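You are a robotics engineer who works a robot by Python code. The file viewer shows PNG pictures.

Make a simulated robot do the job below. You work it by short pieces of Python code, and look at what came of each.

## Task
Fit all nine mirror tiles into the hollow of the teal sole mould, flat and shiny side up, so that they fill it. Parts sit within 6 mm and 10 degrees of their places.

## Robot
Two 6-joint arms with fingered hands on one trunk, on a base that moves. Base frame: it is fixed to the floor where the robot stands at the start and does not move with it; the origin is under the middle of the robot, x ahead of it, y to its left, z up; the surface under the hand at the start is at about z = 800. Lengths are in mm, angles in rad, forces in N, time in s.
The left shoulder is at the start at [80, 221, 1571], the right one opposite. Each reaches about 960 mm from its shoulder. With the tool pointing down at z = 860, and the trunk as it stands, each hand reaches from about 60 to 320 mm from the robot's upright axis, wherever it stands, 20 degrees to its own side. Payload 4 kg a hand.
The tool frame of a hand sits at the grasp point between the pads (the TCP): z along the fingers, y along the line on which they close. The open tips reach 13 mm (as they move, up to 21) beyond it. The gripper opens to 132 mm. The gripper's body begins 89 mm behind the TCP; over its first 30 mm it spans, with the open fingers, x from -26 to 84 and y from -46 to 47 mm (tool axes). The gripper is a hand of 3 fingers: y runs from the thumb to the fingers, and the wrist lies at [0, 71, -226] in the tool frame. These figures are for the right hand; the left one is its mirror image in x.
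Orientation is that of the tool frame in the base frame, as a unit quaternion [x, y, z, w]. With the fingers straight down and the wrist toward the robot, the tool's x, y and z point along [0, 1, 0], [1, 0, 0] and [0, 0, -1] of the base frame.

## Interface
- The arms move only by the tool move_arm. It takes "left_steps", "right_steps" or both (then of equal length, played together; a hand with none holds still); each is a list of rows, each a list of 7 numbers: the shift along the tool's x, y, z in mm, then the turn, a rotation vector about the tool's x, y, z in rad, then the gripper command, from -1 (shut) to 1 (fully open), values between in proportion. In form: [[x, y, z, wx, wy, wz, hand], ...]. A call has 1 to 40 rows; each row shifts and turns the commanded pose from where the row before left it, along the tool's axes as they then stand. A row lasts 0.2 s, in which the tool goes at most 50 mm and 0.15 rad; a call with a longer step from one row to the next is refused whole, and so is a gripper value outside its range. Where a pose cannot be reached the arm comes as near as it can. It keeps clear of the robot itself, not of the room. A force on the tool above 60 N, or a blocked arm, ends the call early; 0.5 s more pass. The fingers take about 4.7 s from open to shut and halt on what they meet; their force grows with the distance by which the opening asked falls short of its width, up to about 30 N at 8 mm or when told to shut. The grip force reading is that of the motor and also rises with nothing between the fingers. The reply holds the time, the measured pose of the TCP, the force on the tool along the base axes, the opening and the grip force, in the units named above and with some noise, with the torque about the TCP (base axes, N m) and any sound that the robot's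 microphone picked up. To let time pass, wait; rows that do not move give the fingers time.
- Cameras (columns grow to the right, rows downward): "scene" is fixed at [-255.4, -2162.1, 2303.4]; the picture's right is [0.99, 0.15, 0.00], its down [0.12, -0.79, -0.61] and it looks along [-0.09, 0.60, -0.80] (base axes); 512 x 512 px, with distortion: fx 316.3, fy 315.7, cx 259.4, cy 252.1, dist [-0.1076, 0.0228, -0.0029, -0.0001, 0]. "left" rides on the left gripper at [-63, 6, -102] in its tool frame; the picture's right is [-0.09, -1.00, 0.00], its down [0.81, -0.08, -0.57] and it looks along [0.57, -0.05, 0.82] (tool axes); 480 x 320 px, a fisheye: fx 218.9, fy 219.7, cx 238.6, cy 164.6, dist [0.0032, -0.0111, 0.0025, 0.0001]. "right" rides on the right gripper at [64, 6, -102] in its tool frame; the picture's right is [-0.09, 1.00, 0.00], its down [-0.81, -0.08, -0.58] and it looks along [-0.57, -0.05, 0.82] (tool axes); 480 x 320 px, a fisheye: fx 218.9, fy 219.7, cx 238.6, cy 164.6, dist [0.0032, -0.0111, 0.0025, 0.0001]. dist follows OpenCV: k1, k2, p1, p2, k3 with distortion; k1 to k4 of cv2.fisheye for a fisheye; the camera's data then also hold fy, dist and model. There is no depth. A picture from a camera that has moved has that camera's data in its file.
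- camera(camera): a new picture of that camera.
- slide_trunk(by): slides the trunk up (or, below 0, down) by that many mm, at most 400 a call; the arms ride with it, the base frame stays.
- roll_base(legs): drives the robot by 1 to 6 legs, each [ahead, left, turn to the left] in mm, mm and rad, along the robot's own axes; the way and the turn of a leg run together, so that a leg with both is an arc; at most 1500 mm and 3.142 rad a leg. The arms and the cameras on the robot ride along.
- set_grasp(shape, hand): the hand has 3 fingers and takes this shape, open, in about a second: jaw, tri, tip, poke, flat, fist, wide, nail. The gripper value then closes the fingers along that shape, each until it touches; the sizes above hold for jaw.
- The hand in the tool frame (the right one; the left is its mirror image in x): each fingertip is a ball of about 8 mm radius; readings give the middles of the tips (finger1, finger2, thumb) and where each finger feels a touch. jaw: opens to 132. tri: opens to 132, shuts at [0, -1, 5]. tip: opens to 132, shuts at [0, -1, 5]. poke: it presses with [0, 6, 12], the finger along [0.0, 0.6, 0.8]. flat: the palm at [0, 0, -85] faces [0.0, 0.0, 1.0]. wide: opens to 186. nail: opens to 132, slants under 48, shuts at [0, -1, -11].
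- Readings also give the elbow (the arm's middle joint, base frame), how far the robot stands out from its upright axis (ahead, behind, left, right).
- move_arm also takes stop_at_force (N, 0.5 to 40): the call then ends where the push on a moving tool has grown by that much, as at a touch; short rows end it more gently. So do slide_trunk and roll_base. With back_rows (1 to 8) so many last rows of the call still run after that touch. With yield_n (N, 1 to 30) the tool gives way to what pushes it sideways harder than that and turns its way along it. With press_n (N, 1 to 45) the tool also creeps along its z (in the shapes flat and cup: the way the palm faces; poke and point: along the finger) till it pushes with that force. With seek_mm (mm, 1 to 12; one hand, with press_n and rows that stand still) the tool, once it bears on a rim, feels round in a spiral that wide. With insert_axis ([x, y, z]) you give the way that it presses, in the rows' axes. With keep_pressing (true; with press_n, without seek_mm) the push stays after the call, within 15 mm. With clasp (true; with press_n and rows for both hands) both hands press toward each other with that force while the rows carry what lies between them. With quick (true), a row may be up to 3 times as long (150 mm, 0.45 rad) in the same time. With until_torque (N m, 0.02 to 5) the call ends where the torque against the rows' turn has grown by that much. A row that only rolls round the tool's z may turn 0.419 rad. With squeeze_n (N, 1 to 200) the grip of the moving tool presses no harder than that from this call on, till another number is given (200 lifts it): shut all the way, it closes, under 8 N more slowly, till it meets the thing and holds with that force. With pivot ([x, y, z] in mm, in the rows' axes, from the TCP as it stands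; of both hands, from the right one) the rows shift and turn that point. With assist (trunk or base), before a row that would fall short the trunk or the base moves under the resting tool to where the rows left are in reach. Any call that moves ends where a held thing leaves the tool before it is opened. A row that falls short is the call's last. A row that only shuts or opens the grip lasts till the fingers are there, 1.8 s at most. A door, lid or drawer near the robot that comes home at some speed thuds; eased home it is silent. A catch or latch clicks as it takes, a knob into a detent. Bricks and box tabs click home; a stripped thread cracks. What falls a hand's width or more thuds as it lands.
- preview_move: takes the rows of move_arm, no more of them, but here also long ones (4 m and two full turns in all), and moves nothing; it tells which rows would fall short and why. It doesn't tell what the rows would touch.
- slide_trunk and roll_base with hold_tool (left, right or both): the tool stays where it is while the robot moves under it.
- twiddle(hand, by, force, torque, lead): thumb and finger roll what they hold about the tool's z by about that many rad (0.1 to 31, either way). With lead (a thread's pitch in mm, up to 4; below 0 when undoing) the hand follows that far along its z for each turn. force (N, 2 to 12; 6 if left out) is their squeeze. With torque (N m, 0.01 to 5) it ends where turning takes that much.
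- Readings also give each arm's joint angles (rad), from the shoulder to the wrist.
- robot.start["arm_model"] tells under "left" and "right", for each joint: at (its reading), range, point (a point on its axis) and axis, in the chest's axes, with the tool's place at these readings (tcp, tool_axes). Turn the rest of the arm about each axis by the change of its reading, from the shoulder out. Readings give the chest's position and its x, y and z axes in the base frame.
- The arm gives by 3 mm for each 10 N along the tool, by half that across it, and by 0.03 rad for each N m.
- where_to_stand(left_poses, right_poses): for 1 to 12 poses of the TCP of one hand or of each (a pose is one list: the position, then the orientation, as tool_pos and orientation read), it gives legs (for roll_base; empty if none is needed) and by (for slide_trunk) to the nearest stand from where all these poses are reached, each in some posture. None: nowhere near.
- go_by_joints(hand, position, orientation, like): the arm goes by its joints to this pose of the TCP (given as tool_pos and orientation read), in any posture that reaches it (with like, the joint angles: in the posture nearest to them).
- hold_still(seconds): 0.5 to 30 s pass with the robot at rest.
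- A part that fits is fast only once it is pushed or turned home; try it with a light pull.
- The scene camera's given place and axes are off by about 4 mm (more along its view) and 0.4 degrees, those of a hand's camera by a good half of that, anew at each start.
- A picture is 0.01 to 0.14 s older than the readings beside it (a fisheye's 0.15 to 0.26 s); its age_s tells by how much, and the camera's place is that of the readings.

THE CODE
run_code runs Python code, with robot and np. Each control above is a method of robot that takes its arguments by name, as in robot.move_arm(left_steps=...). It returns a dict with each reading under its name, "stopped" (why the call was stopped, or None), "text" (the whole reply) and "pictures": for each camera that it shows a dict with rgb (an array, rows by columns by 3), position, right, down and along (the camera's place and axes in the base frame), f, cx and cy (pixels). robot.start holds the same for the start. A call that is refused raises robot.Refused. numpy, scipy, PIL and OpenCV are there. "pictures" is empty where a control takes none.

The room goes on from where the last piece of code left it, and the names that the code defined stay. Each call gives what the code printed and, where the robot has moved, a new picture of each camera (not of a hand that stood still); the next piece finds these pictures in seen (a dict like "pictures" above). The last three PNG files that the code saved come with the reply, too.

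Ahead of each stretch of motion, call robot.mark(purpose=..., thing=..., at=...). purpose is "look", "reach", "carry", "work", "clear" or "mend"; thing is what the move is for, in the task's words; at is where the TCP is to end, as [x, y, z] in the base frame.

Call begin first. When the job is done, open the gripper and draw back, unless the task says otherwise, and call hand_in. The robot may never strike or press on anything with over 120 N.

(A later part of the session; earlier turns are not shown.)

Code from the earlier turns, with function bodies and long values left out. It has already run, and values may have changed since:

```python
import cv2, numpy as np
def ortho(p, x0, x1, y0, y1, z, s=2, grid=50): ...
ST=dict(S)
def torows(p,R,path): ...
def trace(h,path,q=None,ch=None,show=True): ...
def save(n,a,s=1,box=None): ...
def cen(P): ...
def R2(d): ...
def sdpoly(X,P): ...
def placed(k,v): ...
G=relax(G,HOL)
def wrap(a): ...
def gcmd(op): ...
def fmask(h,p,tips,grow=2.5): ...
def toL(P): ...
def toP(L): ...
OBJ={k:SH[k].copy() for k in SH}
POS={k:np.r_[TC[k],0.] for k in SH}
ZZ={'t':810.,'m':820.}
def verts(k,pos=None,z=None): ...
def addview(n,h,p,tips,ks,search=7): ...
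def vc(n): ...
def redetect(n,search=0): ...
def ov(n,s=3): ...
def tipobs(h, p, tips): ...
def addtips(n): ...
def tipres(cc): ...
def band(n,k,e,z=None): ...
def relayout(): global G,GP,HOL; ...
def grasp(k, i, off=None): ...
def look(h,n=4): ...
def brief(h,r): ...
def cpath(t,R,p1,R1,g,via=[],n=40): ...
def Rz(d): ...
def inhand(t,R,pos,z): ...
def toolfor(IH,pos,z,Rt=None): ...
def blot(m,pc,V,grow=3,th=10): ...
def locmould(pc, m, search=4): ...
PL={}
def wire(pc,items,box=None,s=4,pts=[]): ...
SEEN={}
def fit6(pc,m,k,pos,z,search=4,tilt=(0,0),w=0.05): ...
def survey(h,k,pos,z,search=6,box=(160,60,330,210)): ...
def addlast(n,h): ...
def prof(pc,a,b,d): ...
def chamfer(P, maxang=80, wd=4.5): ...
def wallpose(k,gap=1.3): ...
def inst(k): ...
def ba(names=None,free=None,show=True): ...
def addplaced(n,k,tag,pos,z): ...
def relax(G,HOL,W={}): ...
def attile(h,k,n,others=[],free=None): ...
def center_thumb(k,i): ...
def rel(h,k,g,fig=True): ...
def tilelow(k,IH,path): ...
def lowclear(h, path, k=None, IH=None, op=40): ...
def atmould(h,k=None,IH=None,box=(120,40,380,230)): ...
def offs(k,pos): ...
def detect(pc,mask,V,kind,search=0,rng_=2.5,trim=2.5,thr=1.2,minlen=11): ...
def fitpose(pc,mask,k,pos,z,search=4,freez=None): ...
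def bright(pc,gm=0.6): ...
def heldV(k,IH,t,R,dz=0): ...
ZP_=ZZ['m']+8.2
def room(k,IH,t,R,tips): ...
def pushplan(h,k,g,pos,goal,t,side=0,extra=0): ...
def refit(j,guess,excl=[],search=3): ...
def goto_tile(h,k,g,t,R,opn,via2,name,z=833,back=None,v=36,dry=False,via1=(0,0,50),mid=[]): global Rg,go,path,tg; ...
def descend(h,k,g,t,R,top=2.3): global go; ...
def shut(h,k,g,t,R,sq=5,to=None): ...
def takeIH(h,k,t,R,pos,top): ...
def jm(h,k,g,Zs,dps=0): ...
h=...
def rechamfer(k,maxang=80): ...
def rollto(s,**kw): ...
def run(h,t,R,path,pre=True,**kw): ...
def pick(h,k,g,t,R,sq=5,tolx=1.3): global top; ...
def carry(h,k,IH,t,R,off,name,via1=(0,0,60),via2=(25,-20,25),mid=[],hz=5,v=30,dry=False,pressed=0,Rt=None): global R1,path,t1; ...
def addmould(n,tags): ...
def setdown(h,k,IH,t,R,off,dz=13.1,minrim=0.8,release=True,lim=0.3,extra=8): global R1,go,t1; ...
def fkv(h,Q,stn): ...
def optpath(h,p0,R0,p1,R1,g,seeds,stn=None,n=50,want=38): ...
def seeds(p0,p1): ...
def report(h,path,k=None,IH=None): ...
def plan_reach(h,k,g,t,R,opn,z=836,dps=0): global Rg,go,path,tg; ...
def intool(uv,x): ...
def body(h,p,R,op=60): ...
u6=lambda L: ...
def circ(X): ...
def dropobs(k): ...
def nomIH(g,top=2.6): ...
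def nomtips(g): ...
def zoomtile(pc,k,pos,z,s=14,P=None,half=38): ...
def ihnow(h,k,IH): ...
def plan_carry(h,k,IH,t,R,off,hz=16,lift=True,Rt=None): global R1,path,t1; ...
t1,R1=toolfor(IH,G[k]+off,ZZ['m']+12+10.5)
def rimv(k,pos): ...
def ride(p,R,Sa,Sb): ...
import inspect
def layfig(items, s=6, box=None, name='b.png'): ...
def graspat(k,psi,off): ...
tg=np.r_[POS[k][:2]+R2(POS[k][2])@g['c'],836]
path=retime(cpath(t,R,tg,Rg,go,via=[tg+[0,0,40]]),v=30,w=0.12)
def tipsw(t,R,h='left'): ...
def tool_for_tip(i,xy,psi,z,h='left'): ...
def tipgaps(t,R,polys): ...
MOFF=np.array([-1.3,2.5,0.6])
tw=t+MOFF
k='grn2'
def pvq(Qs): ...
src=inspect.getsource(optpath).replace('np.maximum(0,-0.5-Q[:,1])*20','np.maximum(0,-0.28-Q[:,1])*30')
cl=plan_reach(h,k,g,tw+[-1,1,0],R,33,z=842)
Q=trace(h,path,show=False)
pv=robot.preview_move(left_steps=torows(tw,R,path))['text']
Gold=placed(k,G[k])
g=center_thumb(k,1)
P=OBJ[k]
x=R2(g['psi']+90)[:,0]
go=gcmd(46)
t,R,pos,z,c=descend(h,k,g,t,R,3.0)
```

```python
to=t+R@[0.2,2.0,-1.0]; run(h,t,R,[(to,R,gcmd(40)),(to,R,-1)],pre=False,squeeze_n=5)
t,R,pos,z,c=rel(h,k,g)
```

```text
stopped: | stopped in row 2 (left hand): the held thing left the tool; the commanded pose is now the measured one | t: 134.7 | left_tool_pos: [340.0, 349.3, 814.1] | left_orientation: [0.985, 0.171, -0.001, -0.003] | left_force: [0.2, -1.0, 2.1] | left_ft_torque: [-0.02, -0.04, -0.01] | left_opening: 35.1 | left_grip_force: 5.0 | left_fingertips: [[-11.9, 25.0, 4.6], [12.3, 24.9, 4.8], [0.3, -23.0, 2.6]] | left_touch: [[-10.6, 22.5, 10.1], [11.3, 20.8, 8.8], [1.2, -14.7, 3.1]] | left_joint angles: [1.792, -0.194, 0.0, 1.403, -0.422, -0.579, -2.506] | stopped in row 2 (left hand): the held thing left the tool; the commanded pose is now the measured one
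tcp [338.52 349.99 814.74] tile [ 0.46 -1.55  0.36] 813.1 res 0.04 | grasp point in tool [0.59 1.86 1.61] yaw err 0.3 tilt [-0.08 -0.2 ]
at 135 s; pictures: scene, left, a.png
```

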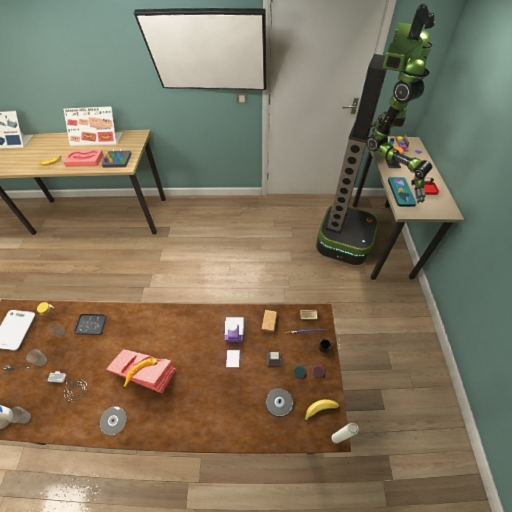

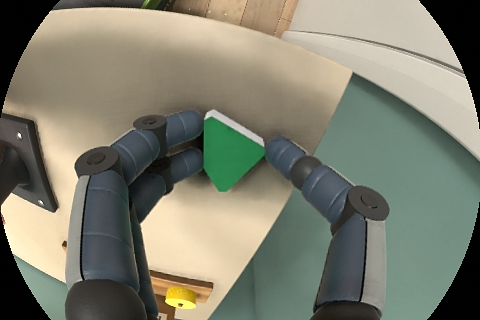

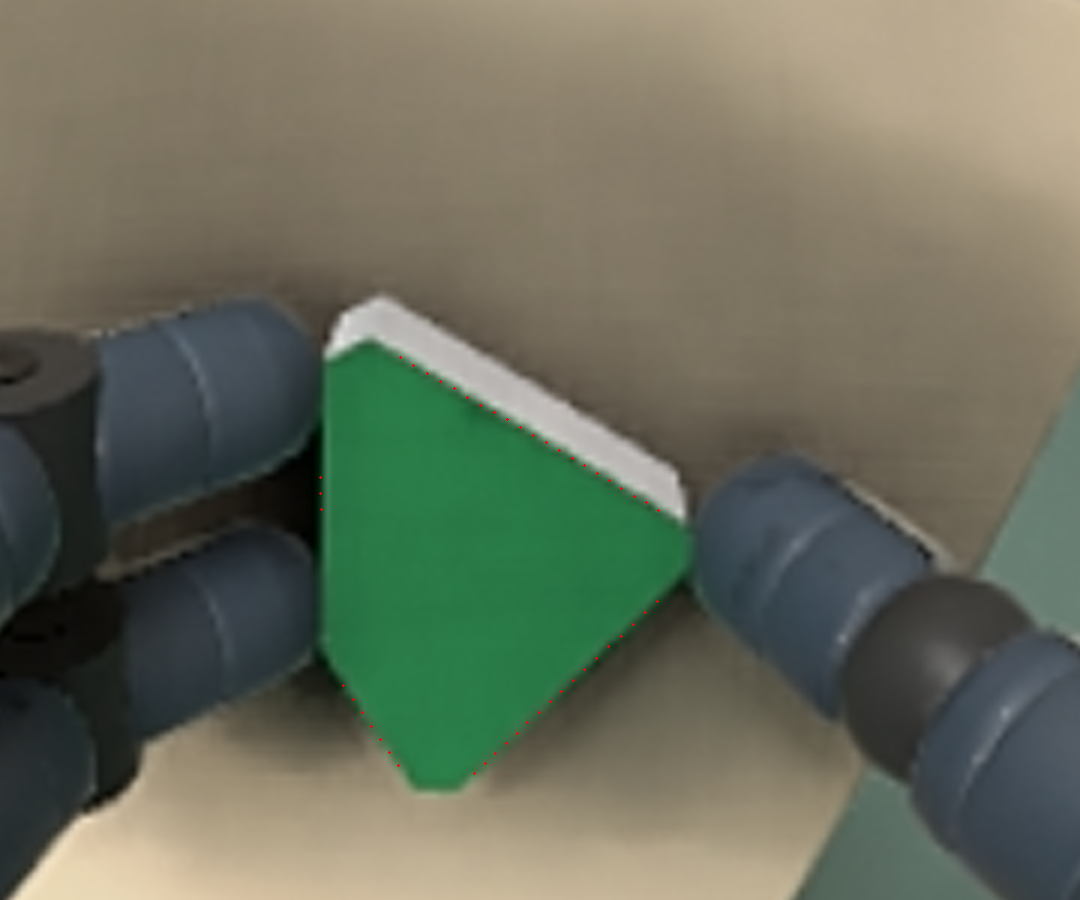

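```python
run(h,t,R,[(t,R,-1)],pre=False,squeeze_n=5)
t,R,pos,z,c=rel(h,k,g)
```

```text
stopped: | None | t: 136.0 | left_tool_pos: [340.1, 349.2, 814.4] | left_orientation: [0.985, 0.171, 0.0, -0.003] | left_force: [0.4, 0.1, 2.2] | left_mean force: [0.07, -0.32, 1.28] | left_ft_torque: [-0.04, -0.03, 0.02] | left_opening: 31.6 | left_grip_force: 4.0 | left_fingertips: [[-12.4, 23.8, 4.9], [12.2, 24.4, 5.1], [0.2, -23.8, 3.8]] | left_touch: [[-11.6, 20.0, 8.5], [11.8, 20.3, 9.4], [2.5, -16.3, 4.0]] | left_joint angles: [1.792, -0.195, 0.0, 1.405, -0.424, -0.579, -2.505]
tcp [338.6  349.95 815.07] tile [ 0.4  -1.04 -0.34] 813.0 res 0.08 | grasp point in tool [0.67 1.32 2.06] yaw err -0.4 tilt [-0.06 -0.29]
at 136 s; pictures: scene, a.png
```

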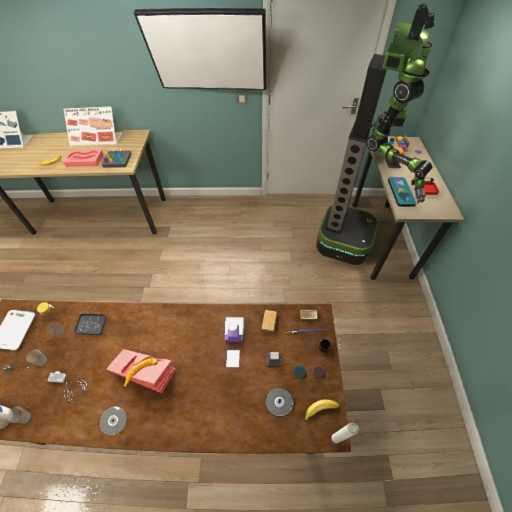

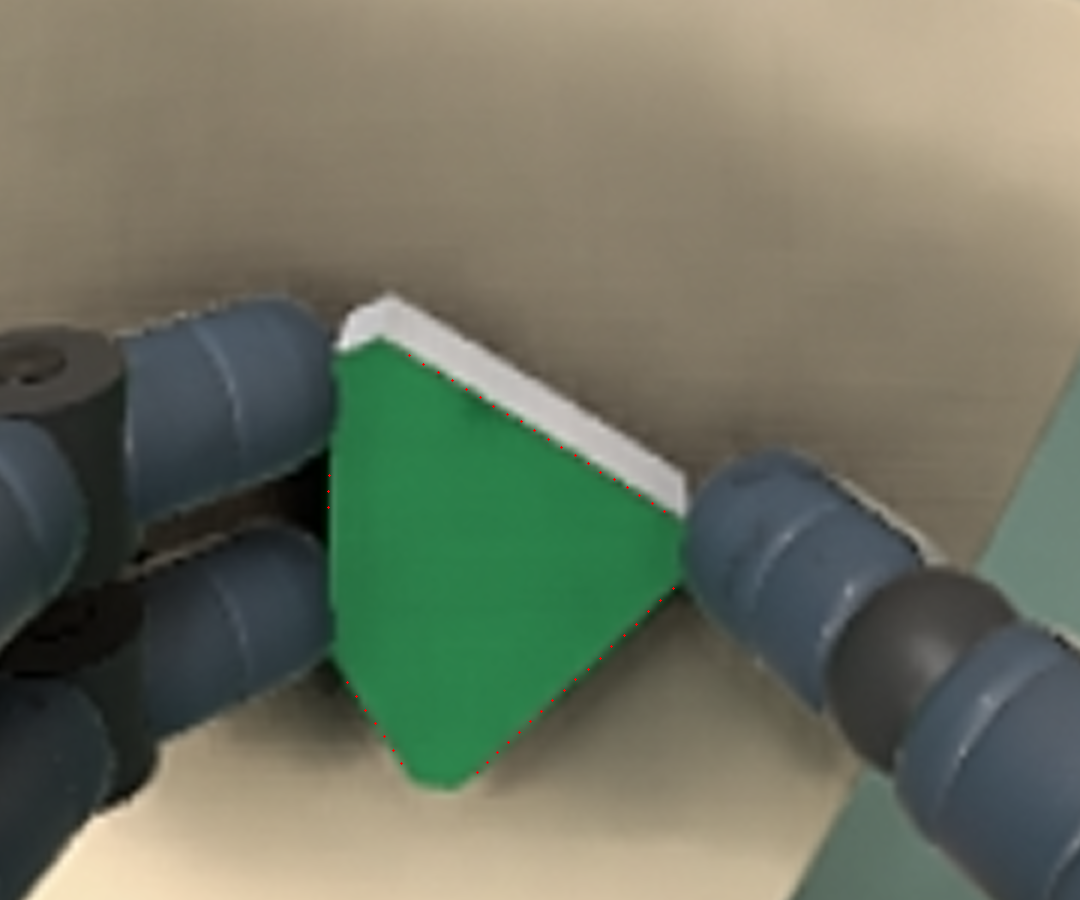

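```python
IH=takeIH(h,k,t,R,pos,2.2); relayout(); print({j:offs(j,PL[j]) for j in PL})
for o_ in ([-2,6,0],[-3,7,0],[-3,8,0],[-4,8,0]):
    a,b=toolfor(IH,G[k]+o_,837); print(o_,room(k,IH,a,b,ST[h+'_fingertips']))
off=np.array([-3.5,8,0]); cl=plan_carry(h,k,IH,t,R,off)
pv=robot.preview_move(left_steps=torows(t,R,path))['text']; print(pv)
if 'every row is in reach' in pv and cl>25:
    robot.mark(purpose='carry',thing='second green mirror tile',at=[float(t1[0]),float(t1[1]),840.0])
    run(h,t,R,path,pre=False); t,R,IH=atmould(h,k,IH)
```

```text
gap [0.97 1.08] rms 0.3300678704207472
{'pur1': array([-1.19, -1.11,  0.55]), 'sil1': array([ 1.11,  1.01, -0.2 ]), 'yel': array([ 0.79, -2.05,  0.2 ]), 'grn1': array([1.21, 0.09, 0.33]), 'blu2': array([-0.28,  2.62,  0.21]), 'blu1': array([0.46, 0.23, 0.41])}
[-2, 6, 0] {'rim': 3.7, 'blu1': (2.2, 1.1), 'balls_to_rim': array([-2., -3., 33.])}
[-3, 7, 0] {'rim': 3.0, 'blu1': (3.0, 2.3), 'balls_to_rim': array([-2., -3., 33.])}
[-3, 8, 0] {'rim': 3.3, 'blu1': (2.8, 3.3), 'balls_to_rim': array([-1., -2., 33.])}
[-4, 8, 0] {'rim': 2.4, 'blu1': (3.8, 3.6), 'balls_to_rim': array([-2., -3., 34.])}
cost 10.8; cost 9.0; 27 margin 0.08 err 0.09 elbow 0.88 dq 0.16 end q [-1.18  0.35  0.88 -0.55 -1.68 -0.86] {'lwall': 63, 'stack': 42, 'shoe': 48, 'bar': 51, 'post': 50, 'toe': 60, 'sign': 75, 'rack': 50, 'tray': 78, 'heel1': 49, 'heel2': 49, 'heel3': 49} [3, 9, 20, 41, 58, 69, 76, 79, 80, 79, 76, 73, 70, 67, 64, 62, 61, 61, 62, 46, 45, 40, 40, 36, 31, 19, 16]
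[[ 339.  382.  444.  500.  544.  571.  582.  580.  571.  558.  542.  521.  493.]
 [ 350.  336.  304.  256.  195.  124.   50.  -26. -101. -175. -249. -322. -389.]
 [ 824.  858.  887.  899.  899.  894.  888.  882.  881.  882.  885.  884.  867.]
 [   0.    3.    7.   10.   12.   13.   13.   12.   10.    8.    6.    4.    1.]]
every row is in reach
left fingertips at the last pose, as now bent (base frame): [[460.0, -412.0, 850.0], [478.0, -428.0, 850.0], [502.0, -386.0, 851.0]]
stopped: | None | t: 142.8 | left_tool_pos: [486.9, -405.9, 855.8] | left_orientation: [0.926, -0.377, -0.001, -0.003] | left_force: [0.6, -0.1, -1.4] | left_ft_torque: [0.0, 0.01, 0.02] | left_opening: 29.4 | left_grip_force: 3.4 | left_fingertips: [[-12.4, 23.8, 4.9], [11.3, 24.6, 6.0], [0.2, -23.8, 3.8]] | left_touch: [[-11.4, 17.6, 5.0], [12.4, 18.7, 6.5], [1.8, -15.2, 3.7]] | left_joint angles: [-1.178, 0.349, 0.0, 0.88, -0.548, -1.679, -0.864]
mould fix [-2.67  2.2   2.29  0.03 -0.01  0.23] res 0.08 218
tcp [ 487.4  -408.58  855.92] tilt [-0.27 -0.52]
slip [-0.41 -0.03 -0.3 ] res 0.17 free-z -1.0 | tile - goal [-2.06  3.65 -0.64] bottom over rim 16.6
  pur1 not seen
  sil1 off goal [ 0.16  2.31 -0.18] moved [-0.95  1.3   0.02] res 0.14 n 18 [1 4]
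  yel off goal [ 1.29 -1.17  2.42] moved [0.67 1.01 2.22] res 0.60 n 61 [1 3 5]
  grn1 off goal [0.82 0.86 0.87] moved [-0.41  0.83  0.54] res 0.01 n 62 [1 3 5]
  blu2 off goal [-0.63  3.42  0.33] moved [-0.34  0.82  0.13] res 0.02 n 46 [1 2 5]
  blu1 off goal [ 1.13 -0.1   0.5 ] moved [ 0.67 -0.34  0.1 ] res 0.10 n 14 [3 4]
at 143 s; pictures: scene, left, a.png
```

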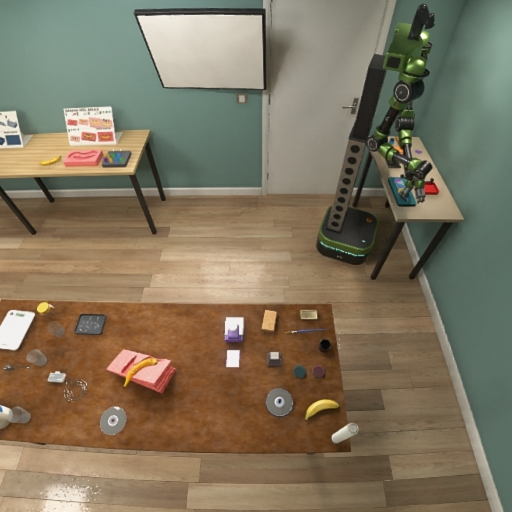

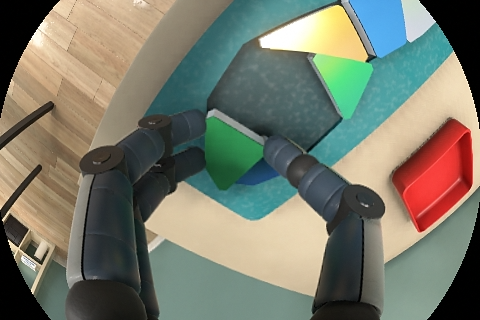

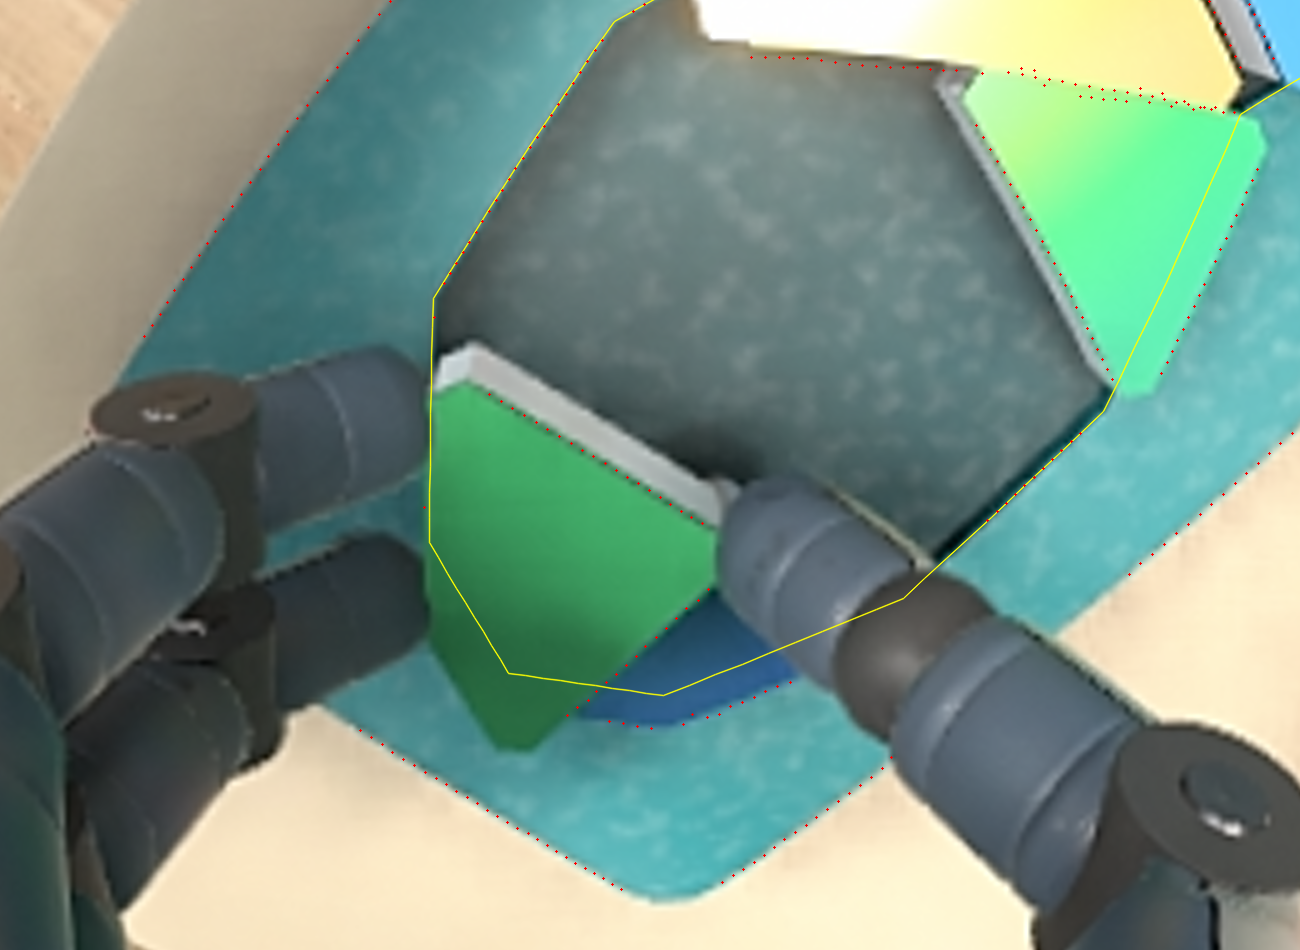

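```python
off=np.array([-3.0,7.3,0]); t,R=setdown(h,k,IH,t,R,off,dz=15.2,minrim=0.9,extra=8)
```

```text
plan {'rim': 3.1, 'blu1': (2.9, 2.7), 'balls_to_rim': array([-2., -2., 33.])}
stopped: | None | t: 143.9 | left_tool_pos: [485.6, -401.0, 839.4] | left_orientation: [0.928, -0.372, 0.001, -0.001] | left_force: [0.2, 0.3, -0.9] | left_ft_torque: [-0.01, -0.02, -0.03] | left_opening: 29.4 | left_grip_force: 3.2 | left_fingertips: [[-12.4, 23.8, 4.9], [11.3, 24.6, 6.0], [0.2, -23.8, 3.8]] | left_touch: [[-10.9, 17.7, 4.9], [12.1, 17.4, 6.1], [2.5, -15.8, 4.0]] | left_joint angles: [-1.18, 0.353, 0.0, 0.824, -0.541, -1.632, -0.826]
mould fix [-1.1   3.4   0.99  0.08  0.07  0.32] res 0.15 224
tcp [ 485.8  -401.77  841.02] tilt [ 0.03 -0.31]
slip [-0.01  0.01  0.32] res 0.17 free-z -1.2 | tile - goal [-3.57 10.49  0.22] bottom over rim 1.7
  pur1 not seen
  sil1 off goal [-0.03  2.07  0.47] moved [-1.12  1.    0.67] res 0.17 n 22 [1 4]
  yel off goal [ 0.86 -1.31  2.02] moved [0.21 0.84 1.82] res 0.53 n 70 [1 3 5]
  grn1 off goal [0.74 0.79 0.78] moved [-0.49  0.75  0.45] res 0.01 n 66 [1 3 5]
  blu2 off goal [-0.72  3.28  0.34] moved [-0.43  0.67  0.14] res 0.08 n 56 [1 2 5]
  blu1 off goal [ 0.73 -0.72  0.14] moved [ 0.26 -0.95 -0.26] res 0.19 n 38 [1 3 4 6]
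now {'rim': 3.6, 'blu1': (2.9, 5.8), 'balls_to_rim': array([-0., -0., 33.])} [-0.58  3.15  0.68]
stopped: | None | t: 144.9 | left_tool_pos: [485.6, -401.0, 839.5] | left_orientation: [0.928, -0.372, 0.002, 0.0] | left_force: [0.7, -0.5, -0.2] | left_mean force: [0.07, -0.04, -0.07] | left_ft_torque: [-0.02, 0.02, -0.02] | left_opening: 39.9 | left_grip_force: 0.0 | left_fingertips: [[-11.8, 29.2, 6.0], [11.5, 28.7, 5.5], [0.3, -29.5, 4.0]] | left_joint angles: [-1.18, 0.353, 0.0, 0.824, -0.541, -1.632, -0.826]
mould fix [-1.2   2.37  2.04  0.1   0.09  0.33] res 0.15 237
tcp [ 485.57 -401.75  839.7 ] [ 483.87 -399.16  840.1 ]
6dof [ 481.82 -404.01  832.48  -64.38    0.16    0.15] off [-3.74 11.15] -0.1 0.04 corner z [832.5 832.5 832.4 832.4 832.4 832.5 832.5]
flat [ 481.85 -404.04  -64.37] 832.4 off [-3.71 11.12] -0.1 0.12 to rim [ -6.2  -3.6  -6.4 -10.7 -15.  -37.3 -37.9]
grn2 off [-4.15 11.52 -0.14] res 0.36 [1 2 4 6] 6dof z,tilt [832.62   0.25   0.3 ] rim 3.3
at 145 s; pictures: scene, left, a.png
```

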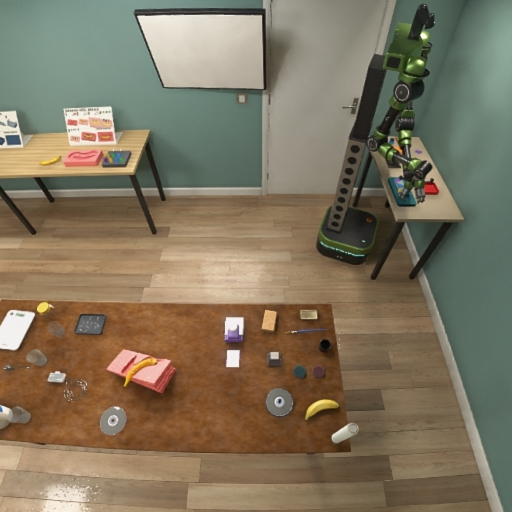

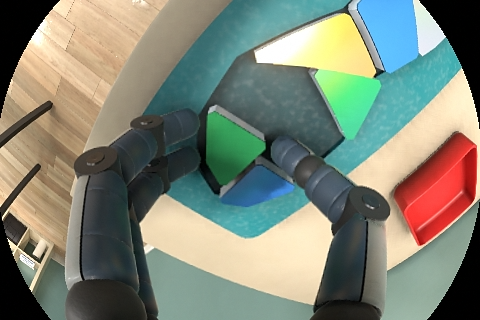

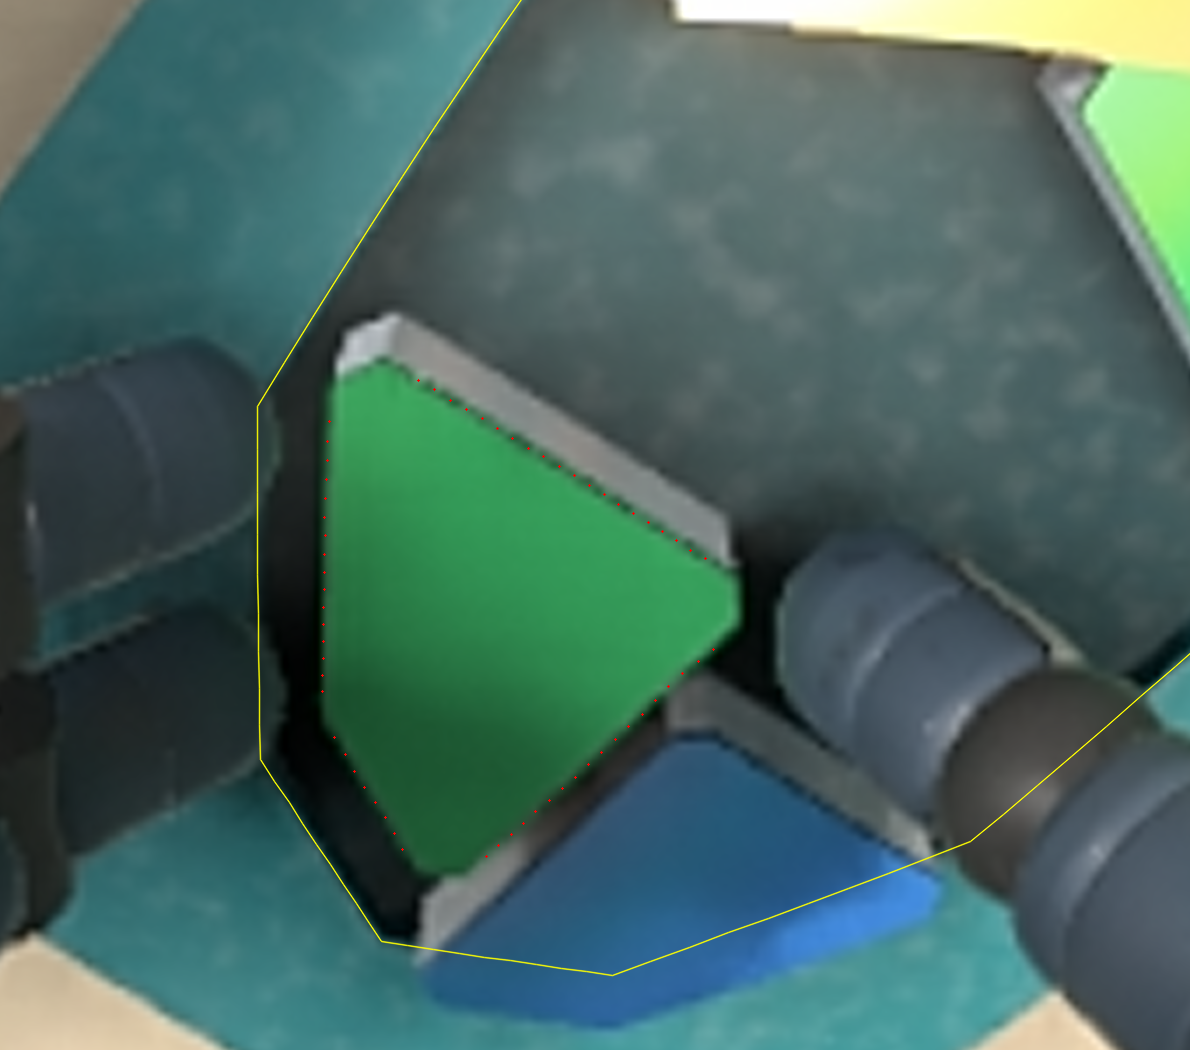

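```python
PL[k]=np.array([481.85,-404.04,-64.37]); PL['blu1']=(PL['blu1']+SEEN['blu1'])/2; PL['grn1']=(PL['grn1']+SEEN['grn1'])/2
Py=placed('yel',PL['yel']+[-0.1,0.3,0]); print(Py,cen(Py),np.degrees(toL(Py)[:,0]))
ny=R2(np.degrees(toL(Py)[5,0]))[:,0] if abs(np.degrees(toL(Py)[5,0])+40)<15 else None
iy=int(np.argmin(abs(wrap(toL(Py)[:,0]-np.radians(-40))))); ny=R2(np.degrees(toL(Py)[iy,0]))[:,0]; ey=(Py[(iy+1)%len(Py)]-Py[iy]); ey/=np.linalg.norm(ey)
by=Py[iy]+13*ey+7.6*ny; dy=np.array([-0.9,3.6]); ps=np.degrees(np.arctan2(R[1,1],R[0,1])); zz=840.5
ta,Ra=tool_for_tip(2,by+[1.2,-2.5],ps,zz); tb,_=tool_for_tip(2,by+dy,ps,zz)
polys={j:placed(j,PL[j]) for j in PL}
path=[(t+(ta-t)*s+[0,-3*s*(1-s)*4*0.5,0.5],Ra,go) for s in (0.2,0.55,0.87)]+[(ta,Ra,go),((ta+tb)/2,Ra,go),(tb,Ra,go)]
for a,b,_ in path: print(a,tipgaps(a,b,polys))
print(robot.preview_move(left_steps=torows(t,R,path))['text'])
```

```text
[[ 497.9  -318.92]
 [ 495.88 -314.35]
 [ 463.26 -313.57]
 [ 459.44 -316.8 ]
 [ 452.57 -364.01]
 [ 457.12 -366.09]] [ 471.03 -333.28] [  23.89   88.63  130.17  171.72 -114.57  -40.85]
[ 478.83 -399.31  840.36] {'grn2': array([7.4, 6.4, 4.8])}
[ 467.04 -393.88  840.64] {}
[ 456.25 -387.63  840.9 ] {'yel': array([36.4, 43.8,  7.4])}
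[ 451.87 -384.75  840.5 ] {'yel': array([36.8, 42.3,  2.2])}
[ 450.82 -381.7   840.5 ] {'yel': array([35.3, 39.8, -0.6]), 'grn1': array([66.4, 66.9,  7.6])}
[ 449.77 -378.65  840.5 ] {'yel': array([34. , 37.4, -3.4]), 'grn1': array([65.3, 64.9,  5.7])}
every row is in reach
left fingertips at the last pose, as now bent (base frame): [[420.0, -389.0, 834.0], [437.0, -405.0, 834.0], [469.0, -355.0, 836.0]]
at 145 s; pictures: scene
```

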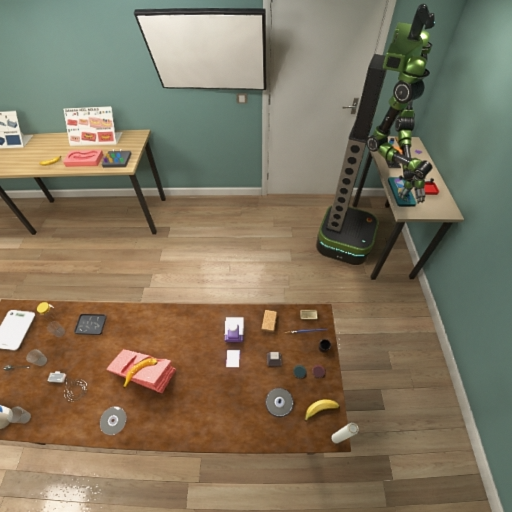

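```python
robot.mark(purpose='work',thing='yellow mirror tile',at=[float(v) for v in tb+MOFF])
run(h,t,R,path[:4],pre=False); t,R,_=atmould(h,None,None,(150,0,410,260)); print(t-ta,tipgaps(t,R,polys))
```

```text
stopped: | None | t: 146.2 | left_tool_pos: [451.7, -381.8, 839.8] | left_orientation: [0.928, -0.372, 0.002, 0.0] | left_force: [0.9, -0.5, -0.6] | left_ft_torque: [0.02, 0.0, 0.01] | left_opening: 40.0 | left_grip_force: 0.0 | left_fingertips: [[-11.8, 29.2, 6.0], [11.5, 28.7, 5.5], [0.3, -29.5, 4.0]] | left_joint angles: [-1.248, 0.271, 0.0, 0.944, -0.513, -1.7, -0.791]
mould fix [-0.86  2.73  3.49 -0.05  0.06  0.31] res 0.17 270
tcp [ 452.6  -384.29  839.47] tilt [ 0.19 -0.34]
  pur1 off goal [-1.08 -2.01  0.69] moved [ 0.1  -0.9   0.14] res 0.02 n 19 [2 4]
  sil1 off goal [0.78 0.82 0.84] moved [-0.3  -0.27  1.04] res 0.50 n 64 [1 4 6]
  yel off goal [ 0.17 -2.05  0.16] moved [-0.63  0.01 -0.04] res 0.22 n 84 [1 3 5]
  grn1 off goal [0.78 0.3  0.24] moved [-0.17 -0.18 -0.32] res 0.16 n 25 [1 3]
  blu2 off goal [-0.56  2.62  0.29] moved [-0.27  0.01  0.08] res 0.19 n 89 [1 2 4 5]
  blu1 off goal [ 0.84 -0.68  0.06] moved [ 0.24 -0.43 -0.21] res 0.10 n 45 [1 3 4 6]
  grn2 off goal [-4.14 11.51 -0.28] moved [-0.41  0.41 -0.15] res 0.40 n 49 [1 2 4 6]
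[ 0.73  0.46 -1.03] {'yel': array([35.9, 41.6,  2.4])}
at 146 s; pictures: scene, left, a.png
```

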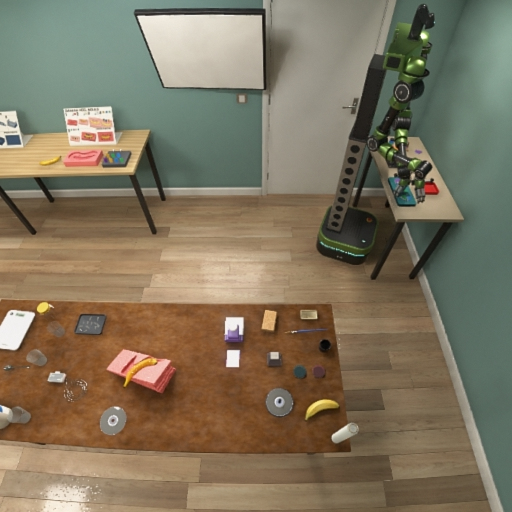

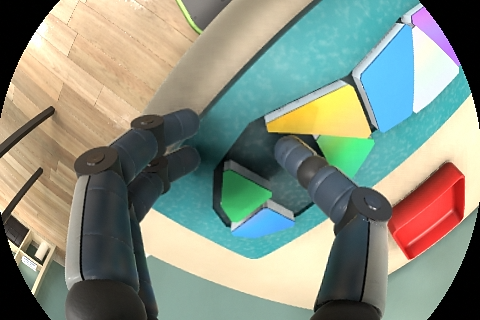

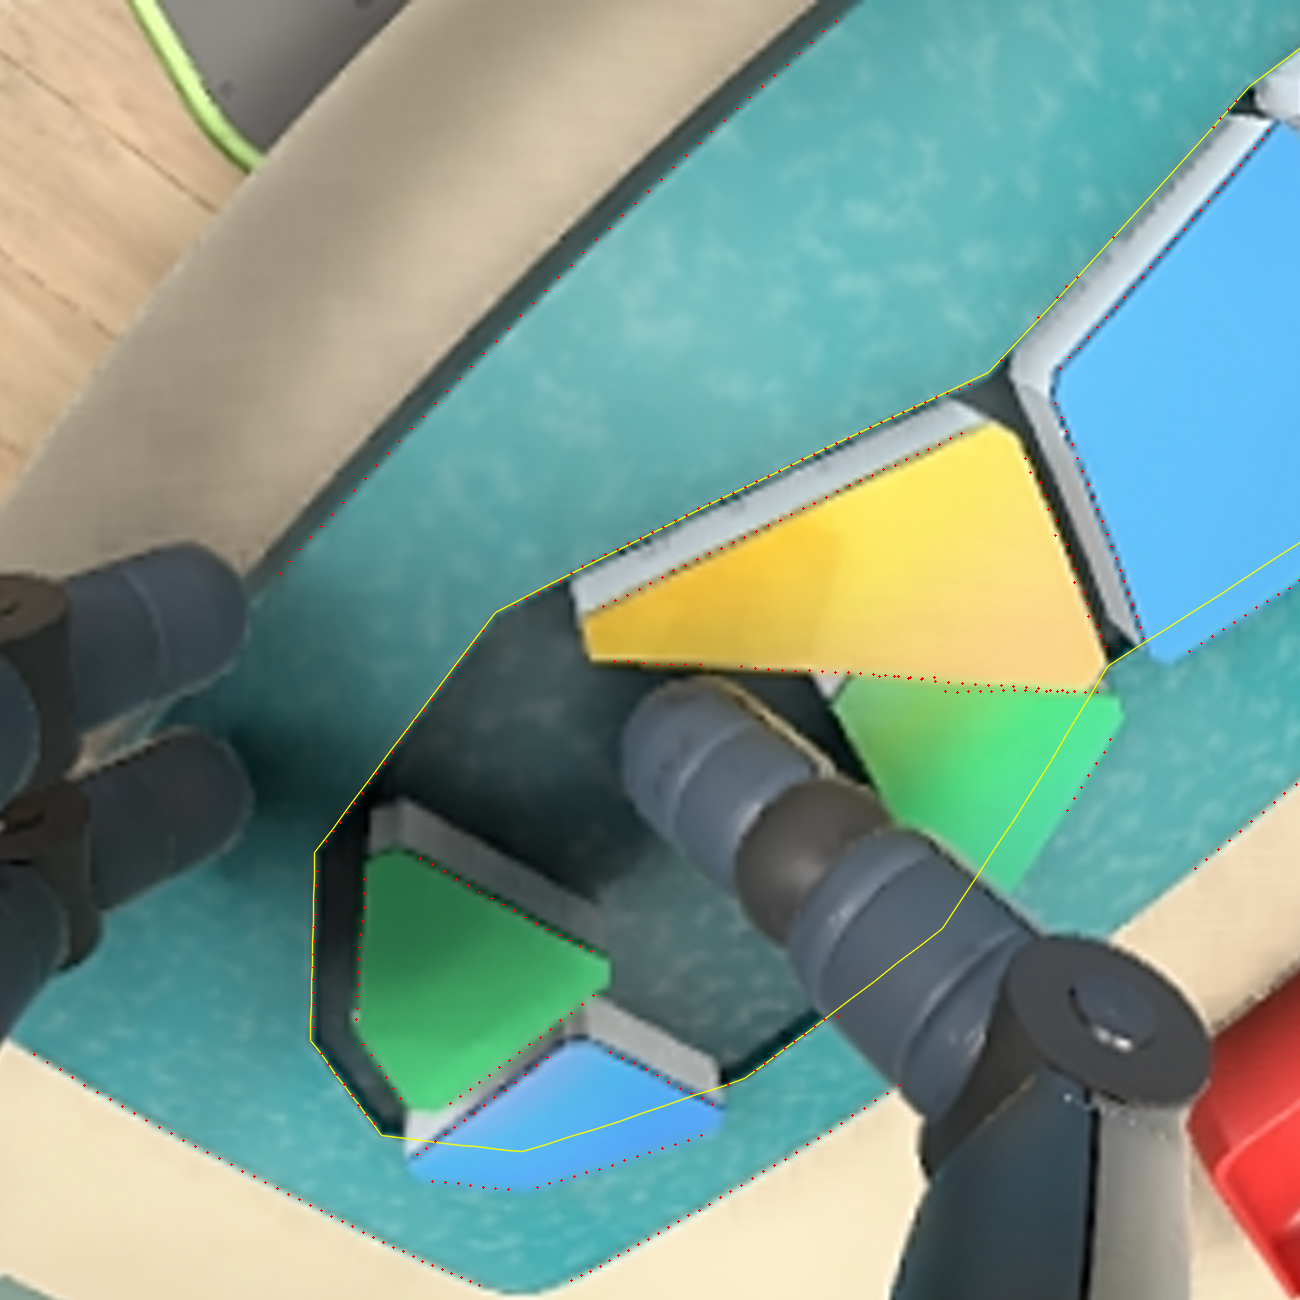

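```python
PL['yel']=SEEN['yel']; PL['blu1']=SEEN['blu1']; PL['grn1']=SEEN['grn1']
d_=np.array([-2.0,5.9,0.3]); run(h,t,R,[(t+0.55*d_,R,go),(t+d_,R,go)],pre=False)
PL['yel']=PL['yel']+[-0.5,3,0]; t,R,_=atmould(h,None,None,(150,0,410,260))
```

```text
stopped: | None | t: 147.6 | left_tool_pos: [448.6, -377.1, 840.4] | left_orientation: [0.928, -0.374, 0.002, 0.0] | left_force: [1.6, 0.4, 0.0] | left_ft_torque: [0.01, 0.0, -0.03] | left_opening: 40.0 | left_grip_force: 0.0 | left_fingertips: [[-11.8, 29.2, 6.0], [11.5, 28.7, 5.5], [0.3, -29.5, 4.0]] | left_touch: [-, -, [-7.7, -28.9, 8.6]] | left_joint angles: [-1.255, 0.251, 0.0, 0.976, -0.511, -1.71, -0.791]
mould fix [ 0.03  1.6   3.57 -0.    0.09  0.32] res 0.17 232
tcp [ 449.8  -379.45  839.61] tilt [ 0.24 -0.36]
  pur1 off goal [-1.   -2.24  0.68] moved [ 0.18 -1.13  0.14] res 0.06 n 29 [2 4]
  sil1 off goal [1.05 0.56 0.59] moved [-0.04 -0.51  0.79] res 0.37 n 69 [1 4 6]
  yel off goal [-1.39  0.37  0.24] moved [-1.06 -0.58  0.08] res 0.18 n 75 [1 3 5]
  grn1 off goal [ 0.51  0.38 -0.01] moved [-0.26  0.06 -0.24] res 0.10 n 22 [1 3]
  blu2 off goal [-0.57  2.48  0.23] moved [-0.28 -0.13  0.02] res 0.36 n 89 [1 2 4 5]
  blu1 off goal [ 0.75 -0.62  0.14] moved [-0.08  0.06  0.08] res 0.17 n 42 [1 3 4 6]
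  grn2 off goal [-4.2  11.59 -0.34] moved [-0.46  0.5  -0.21] res 0.38 n 46 [1 2 4 6]
at 148 s; pictures: scene, left, a.png
```

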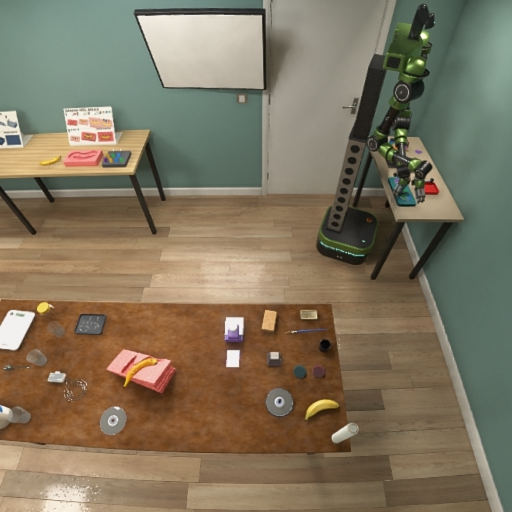

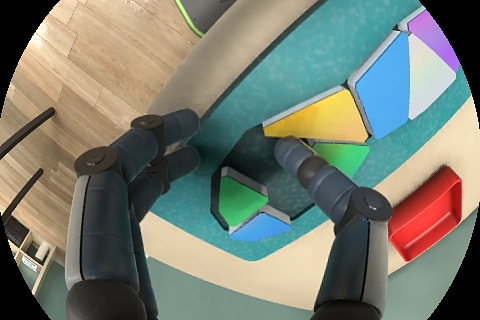

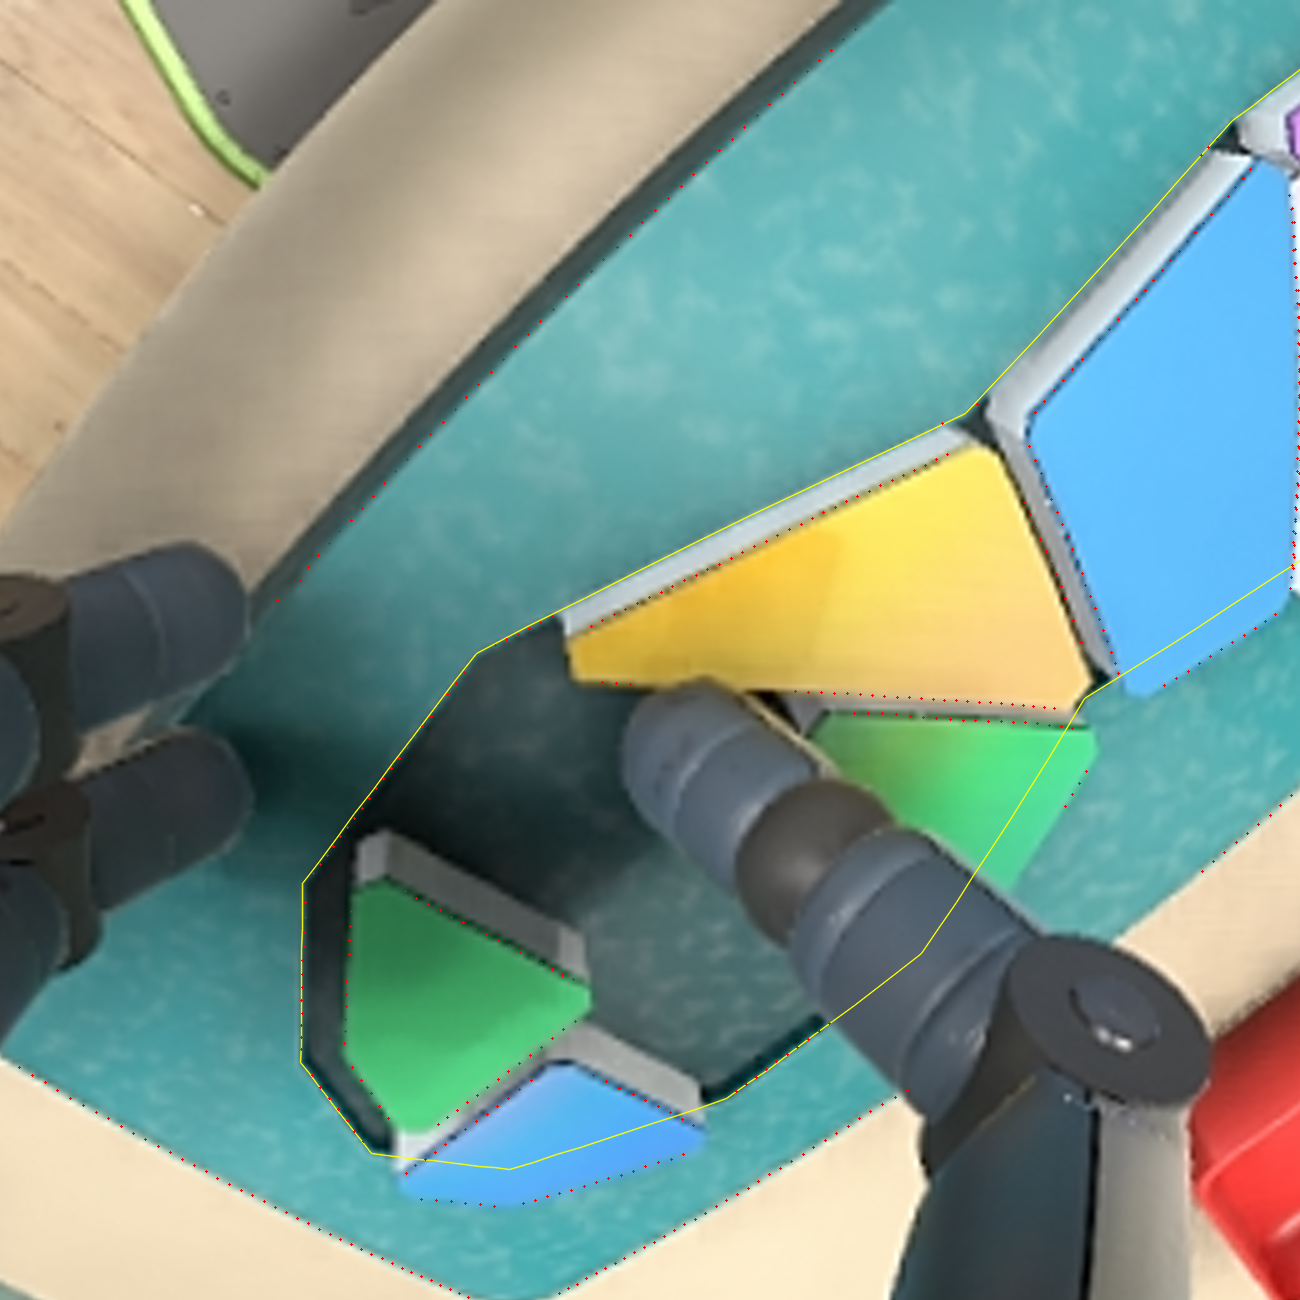

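```python
PL['yel']=SEEN['yel']; k='grn2'; Pn=placed(k,PL[k]); goal=G[k]+[0.6,-1.0,0]; dv=cen(placed(k,goal))-cen(Pn); u=dv/np.linalg.norm(dv)
c0=(cen(Pn)+Pn.mean(0))/2; ss=np.arange(0,50,0.1); X=c0-ss[:,None]*u; b0=X[np.argmax(sdpoly(X,Pn)>7.6)]; print(cen(Pn),Pn.mean(0),b0,dv)
ta,Ra=tool_for_tip(2,b0-3*u,ps,840.3); tb,_=tool_for_tip(2,b0+dv-3.5*u,ps,840.3)
path=[(t+0.3*(ta-t),Ra,go),(t+0.72*(ta-t),Ra,go),(ta,Ra,go),(ta+0.4*(tb-ta),Ra,go),(ta+0.75*(tb-ta),Ra,go),(tb,Ra,go)]
polys={j:placed(j,PL[j]) for j in PL}
for a,b,_ in path: print(a,tipgaps(a,b,polys))
robot.mark(purpose='work',thing='second green mirror tile',at=[float(v) for v in tb+np.r_[3.5*u,0]+MOFF])
run(h,t,R,path); PL[k]=goal-np.r_[2*u,0]; PL.pop(k); t,R,pos,z=survey(h,k,goal-np.r_[2*u,0],ZP_,5,(180,80,350,240)); PL[k]=pos; print(t-tb)
```

```text
[ 486.58 -408.49] [ 486.85 -408.96] [ 478.65 -386.12] [  4.32 -12.11]
[ 451.94 -386.91  839.82] {'yel': array([39. , 45.9,  6.9])}
[ 454.94 -397.35  840.11] {}
[ 456.94 -404.32  840.3 ] {'grn2': array([29.2, 25.3,  3. ])}
[ 458.6  -408.97  840.3 ] {'grn2': array([29.7, 27.5, -1.9])}
[ 460.06 -413.05  840.3 ] {'grn2': array([30.7, 29.4, -6.3])}
[ 461.1  -415.96  840.3 ] {'grn2': array([31.7, 30.7, -9.4])}
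stopped: | None | t: 149.3 | left_tool_pos: [460.1, -412.2, 840.1] | left_orientation: [0.93, -0.368, -0.003, 0.002] | left_force: [0.0, 0.4, 0.4] | left_ft_torque: [0.04, 0.03, 0.01] | left_opening: 39.6 | left_grip_force: 0.0 | left_fingertips: [[-11.8, 29.2, 6.0], [11.5, 28.7, 5.5], [0.3, -29.5, 4.0]] | left_joint angles: [-1.23, 0.391, 0.0, 0.768, -0.506, -1.644, -0.773]
mould fix [-0.08  1.3   1.54 -0.04  0.12  0.32] res 0.16 190
tcp [ 461.29 -414.38  839.83] [ 459.57 -413.31  840.31]
6dof [ 485.93 -411.57  830.21  -63.51    0.25   -1.69] off [0.37 3.59] 0.7 0.01 corner z [829.7 829.6 830.2 830.7 830.8 830.7 830.6]
flat [ 485.16 -411.06  -63.35] 831.5 off [-0.4  4.1] 0.9 0.07 to rim [ -7.1  -3.7  -3.9  -5.3  -9.4 -32.9 -35.9]
[ 0.19  1.57 -0.47]
at 149 s; pictures: scene, left, a.png
```

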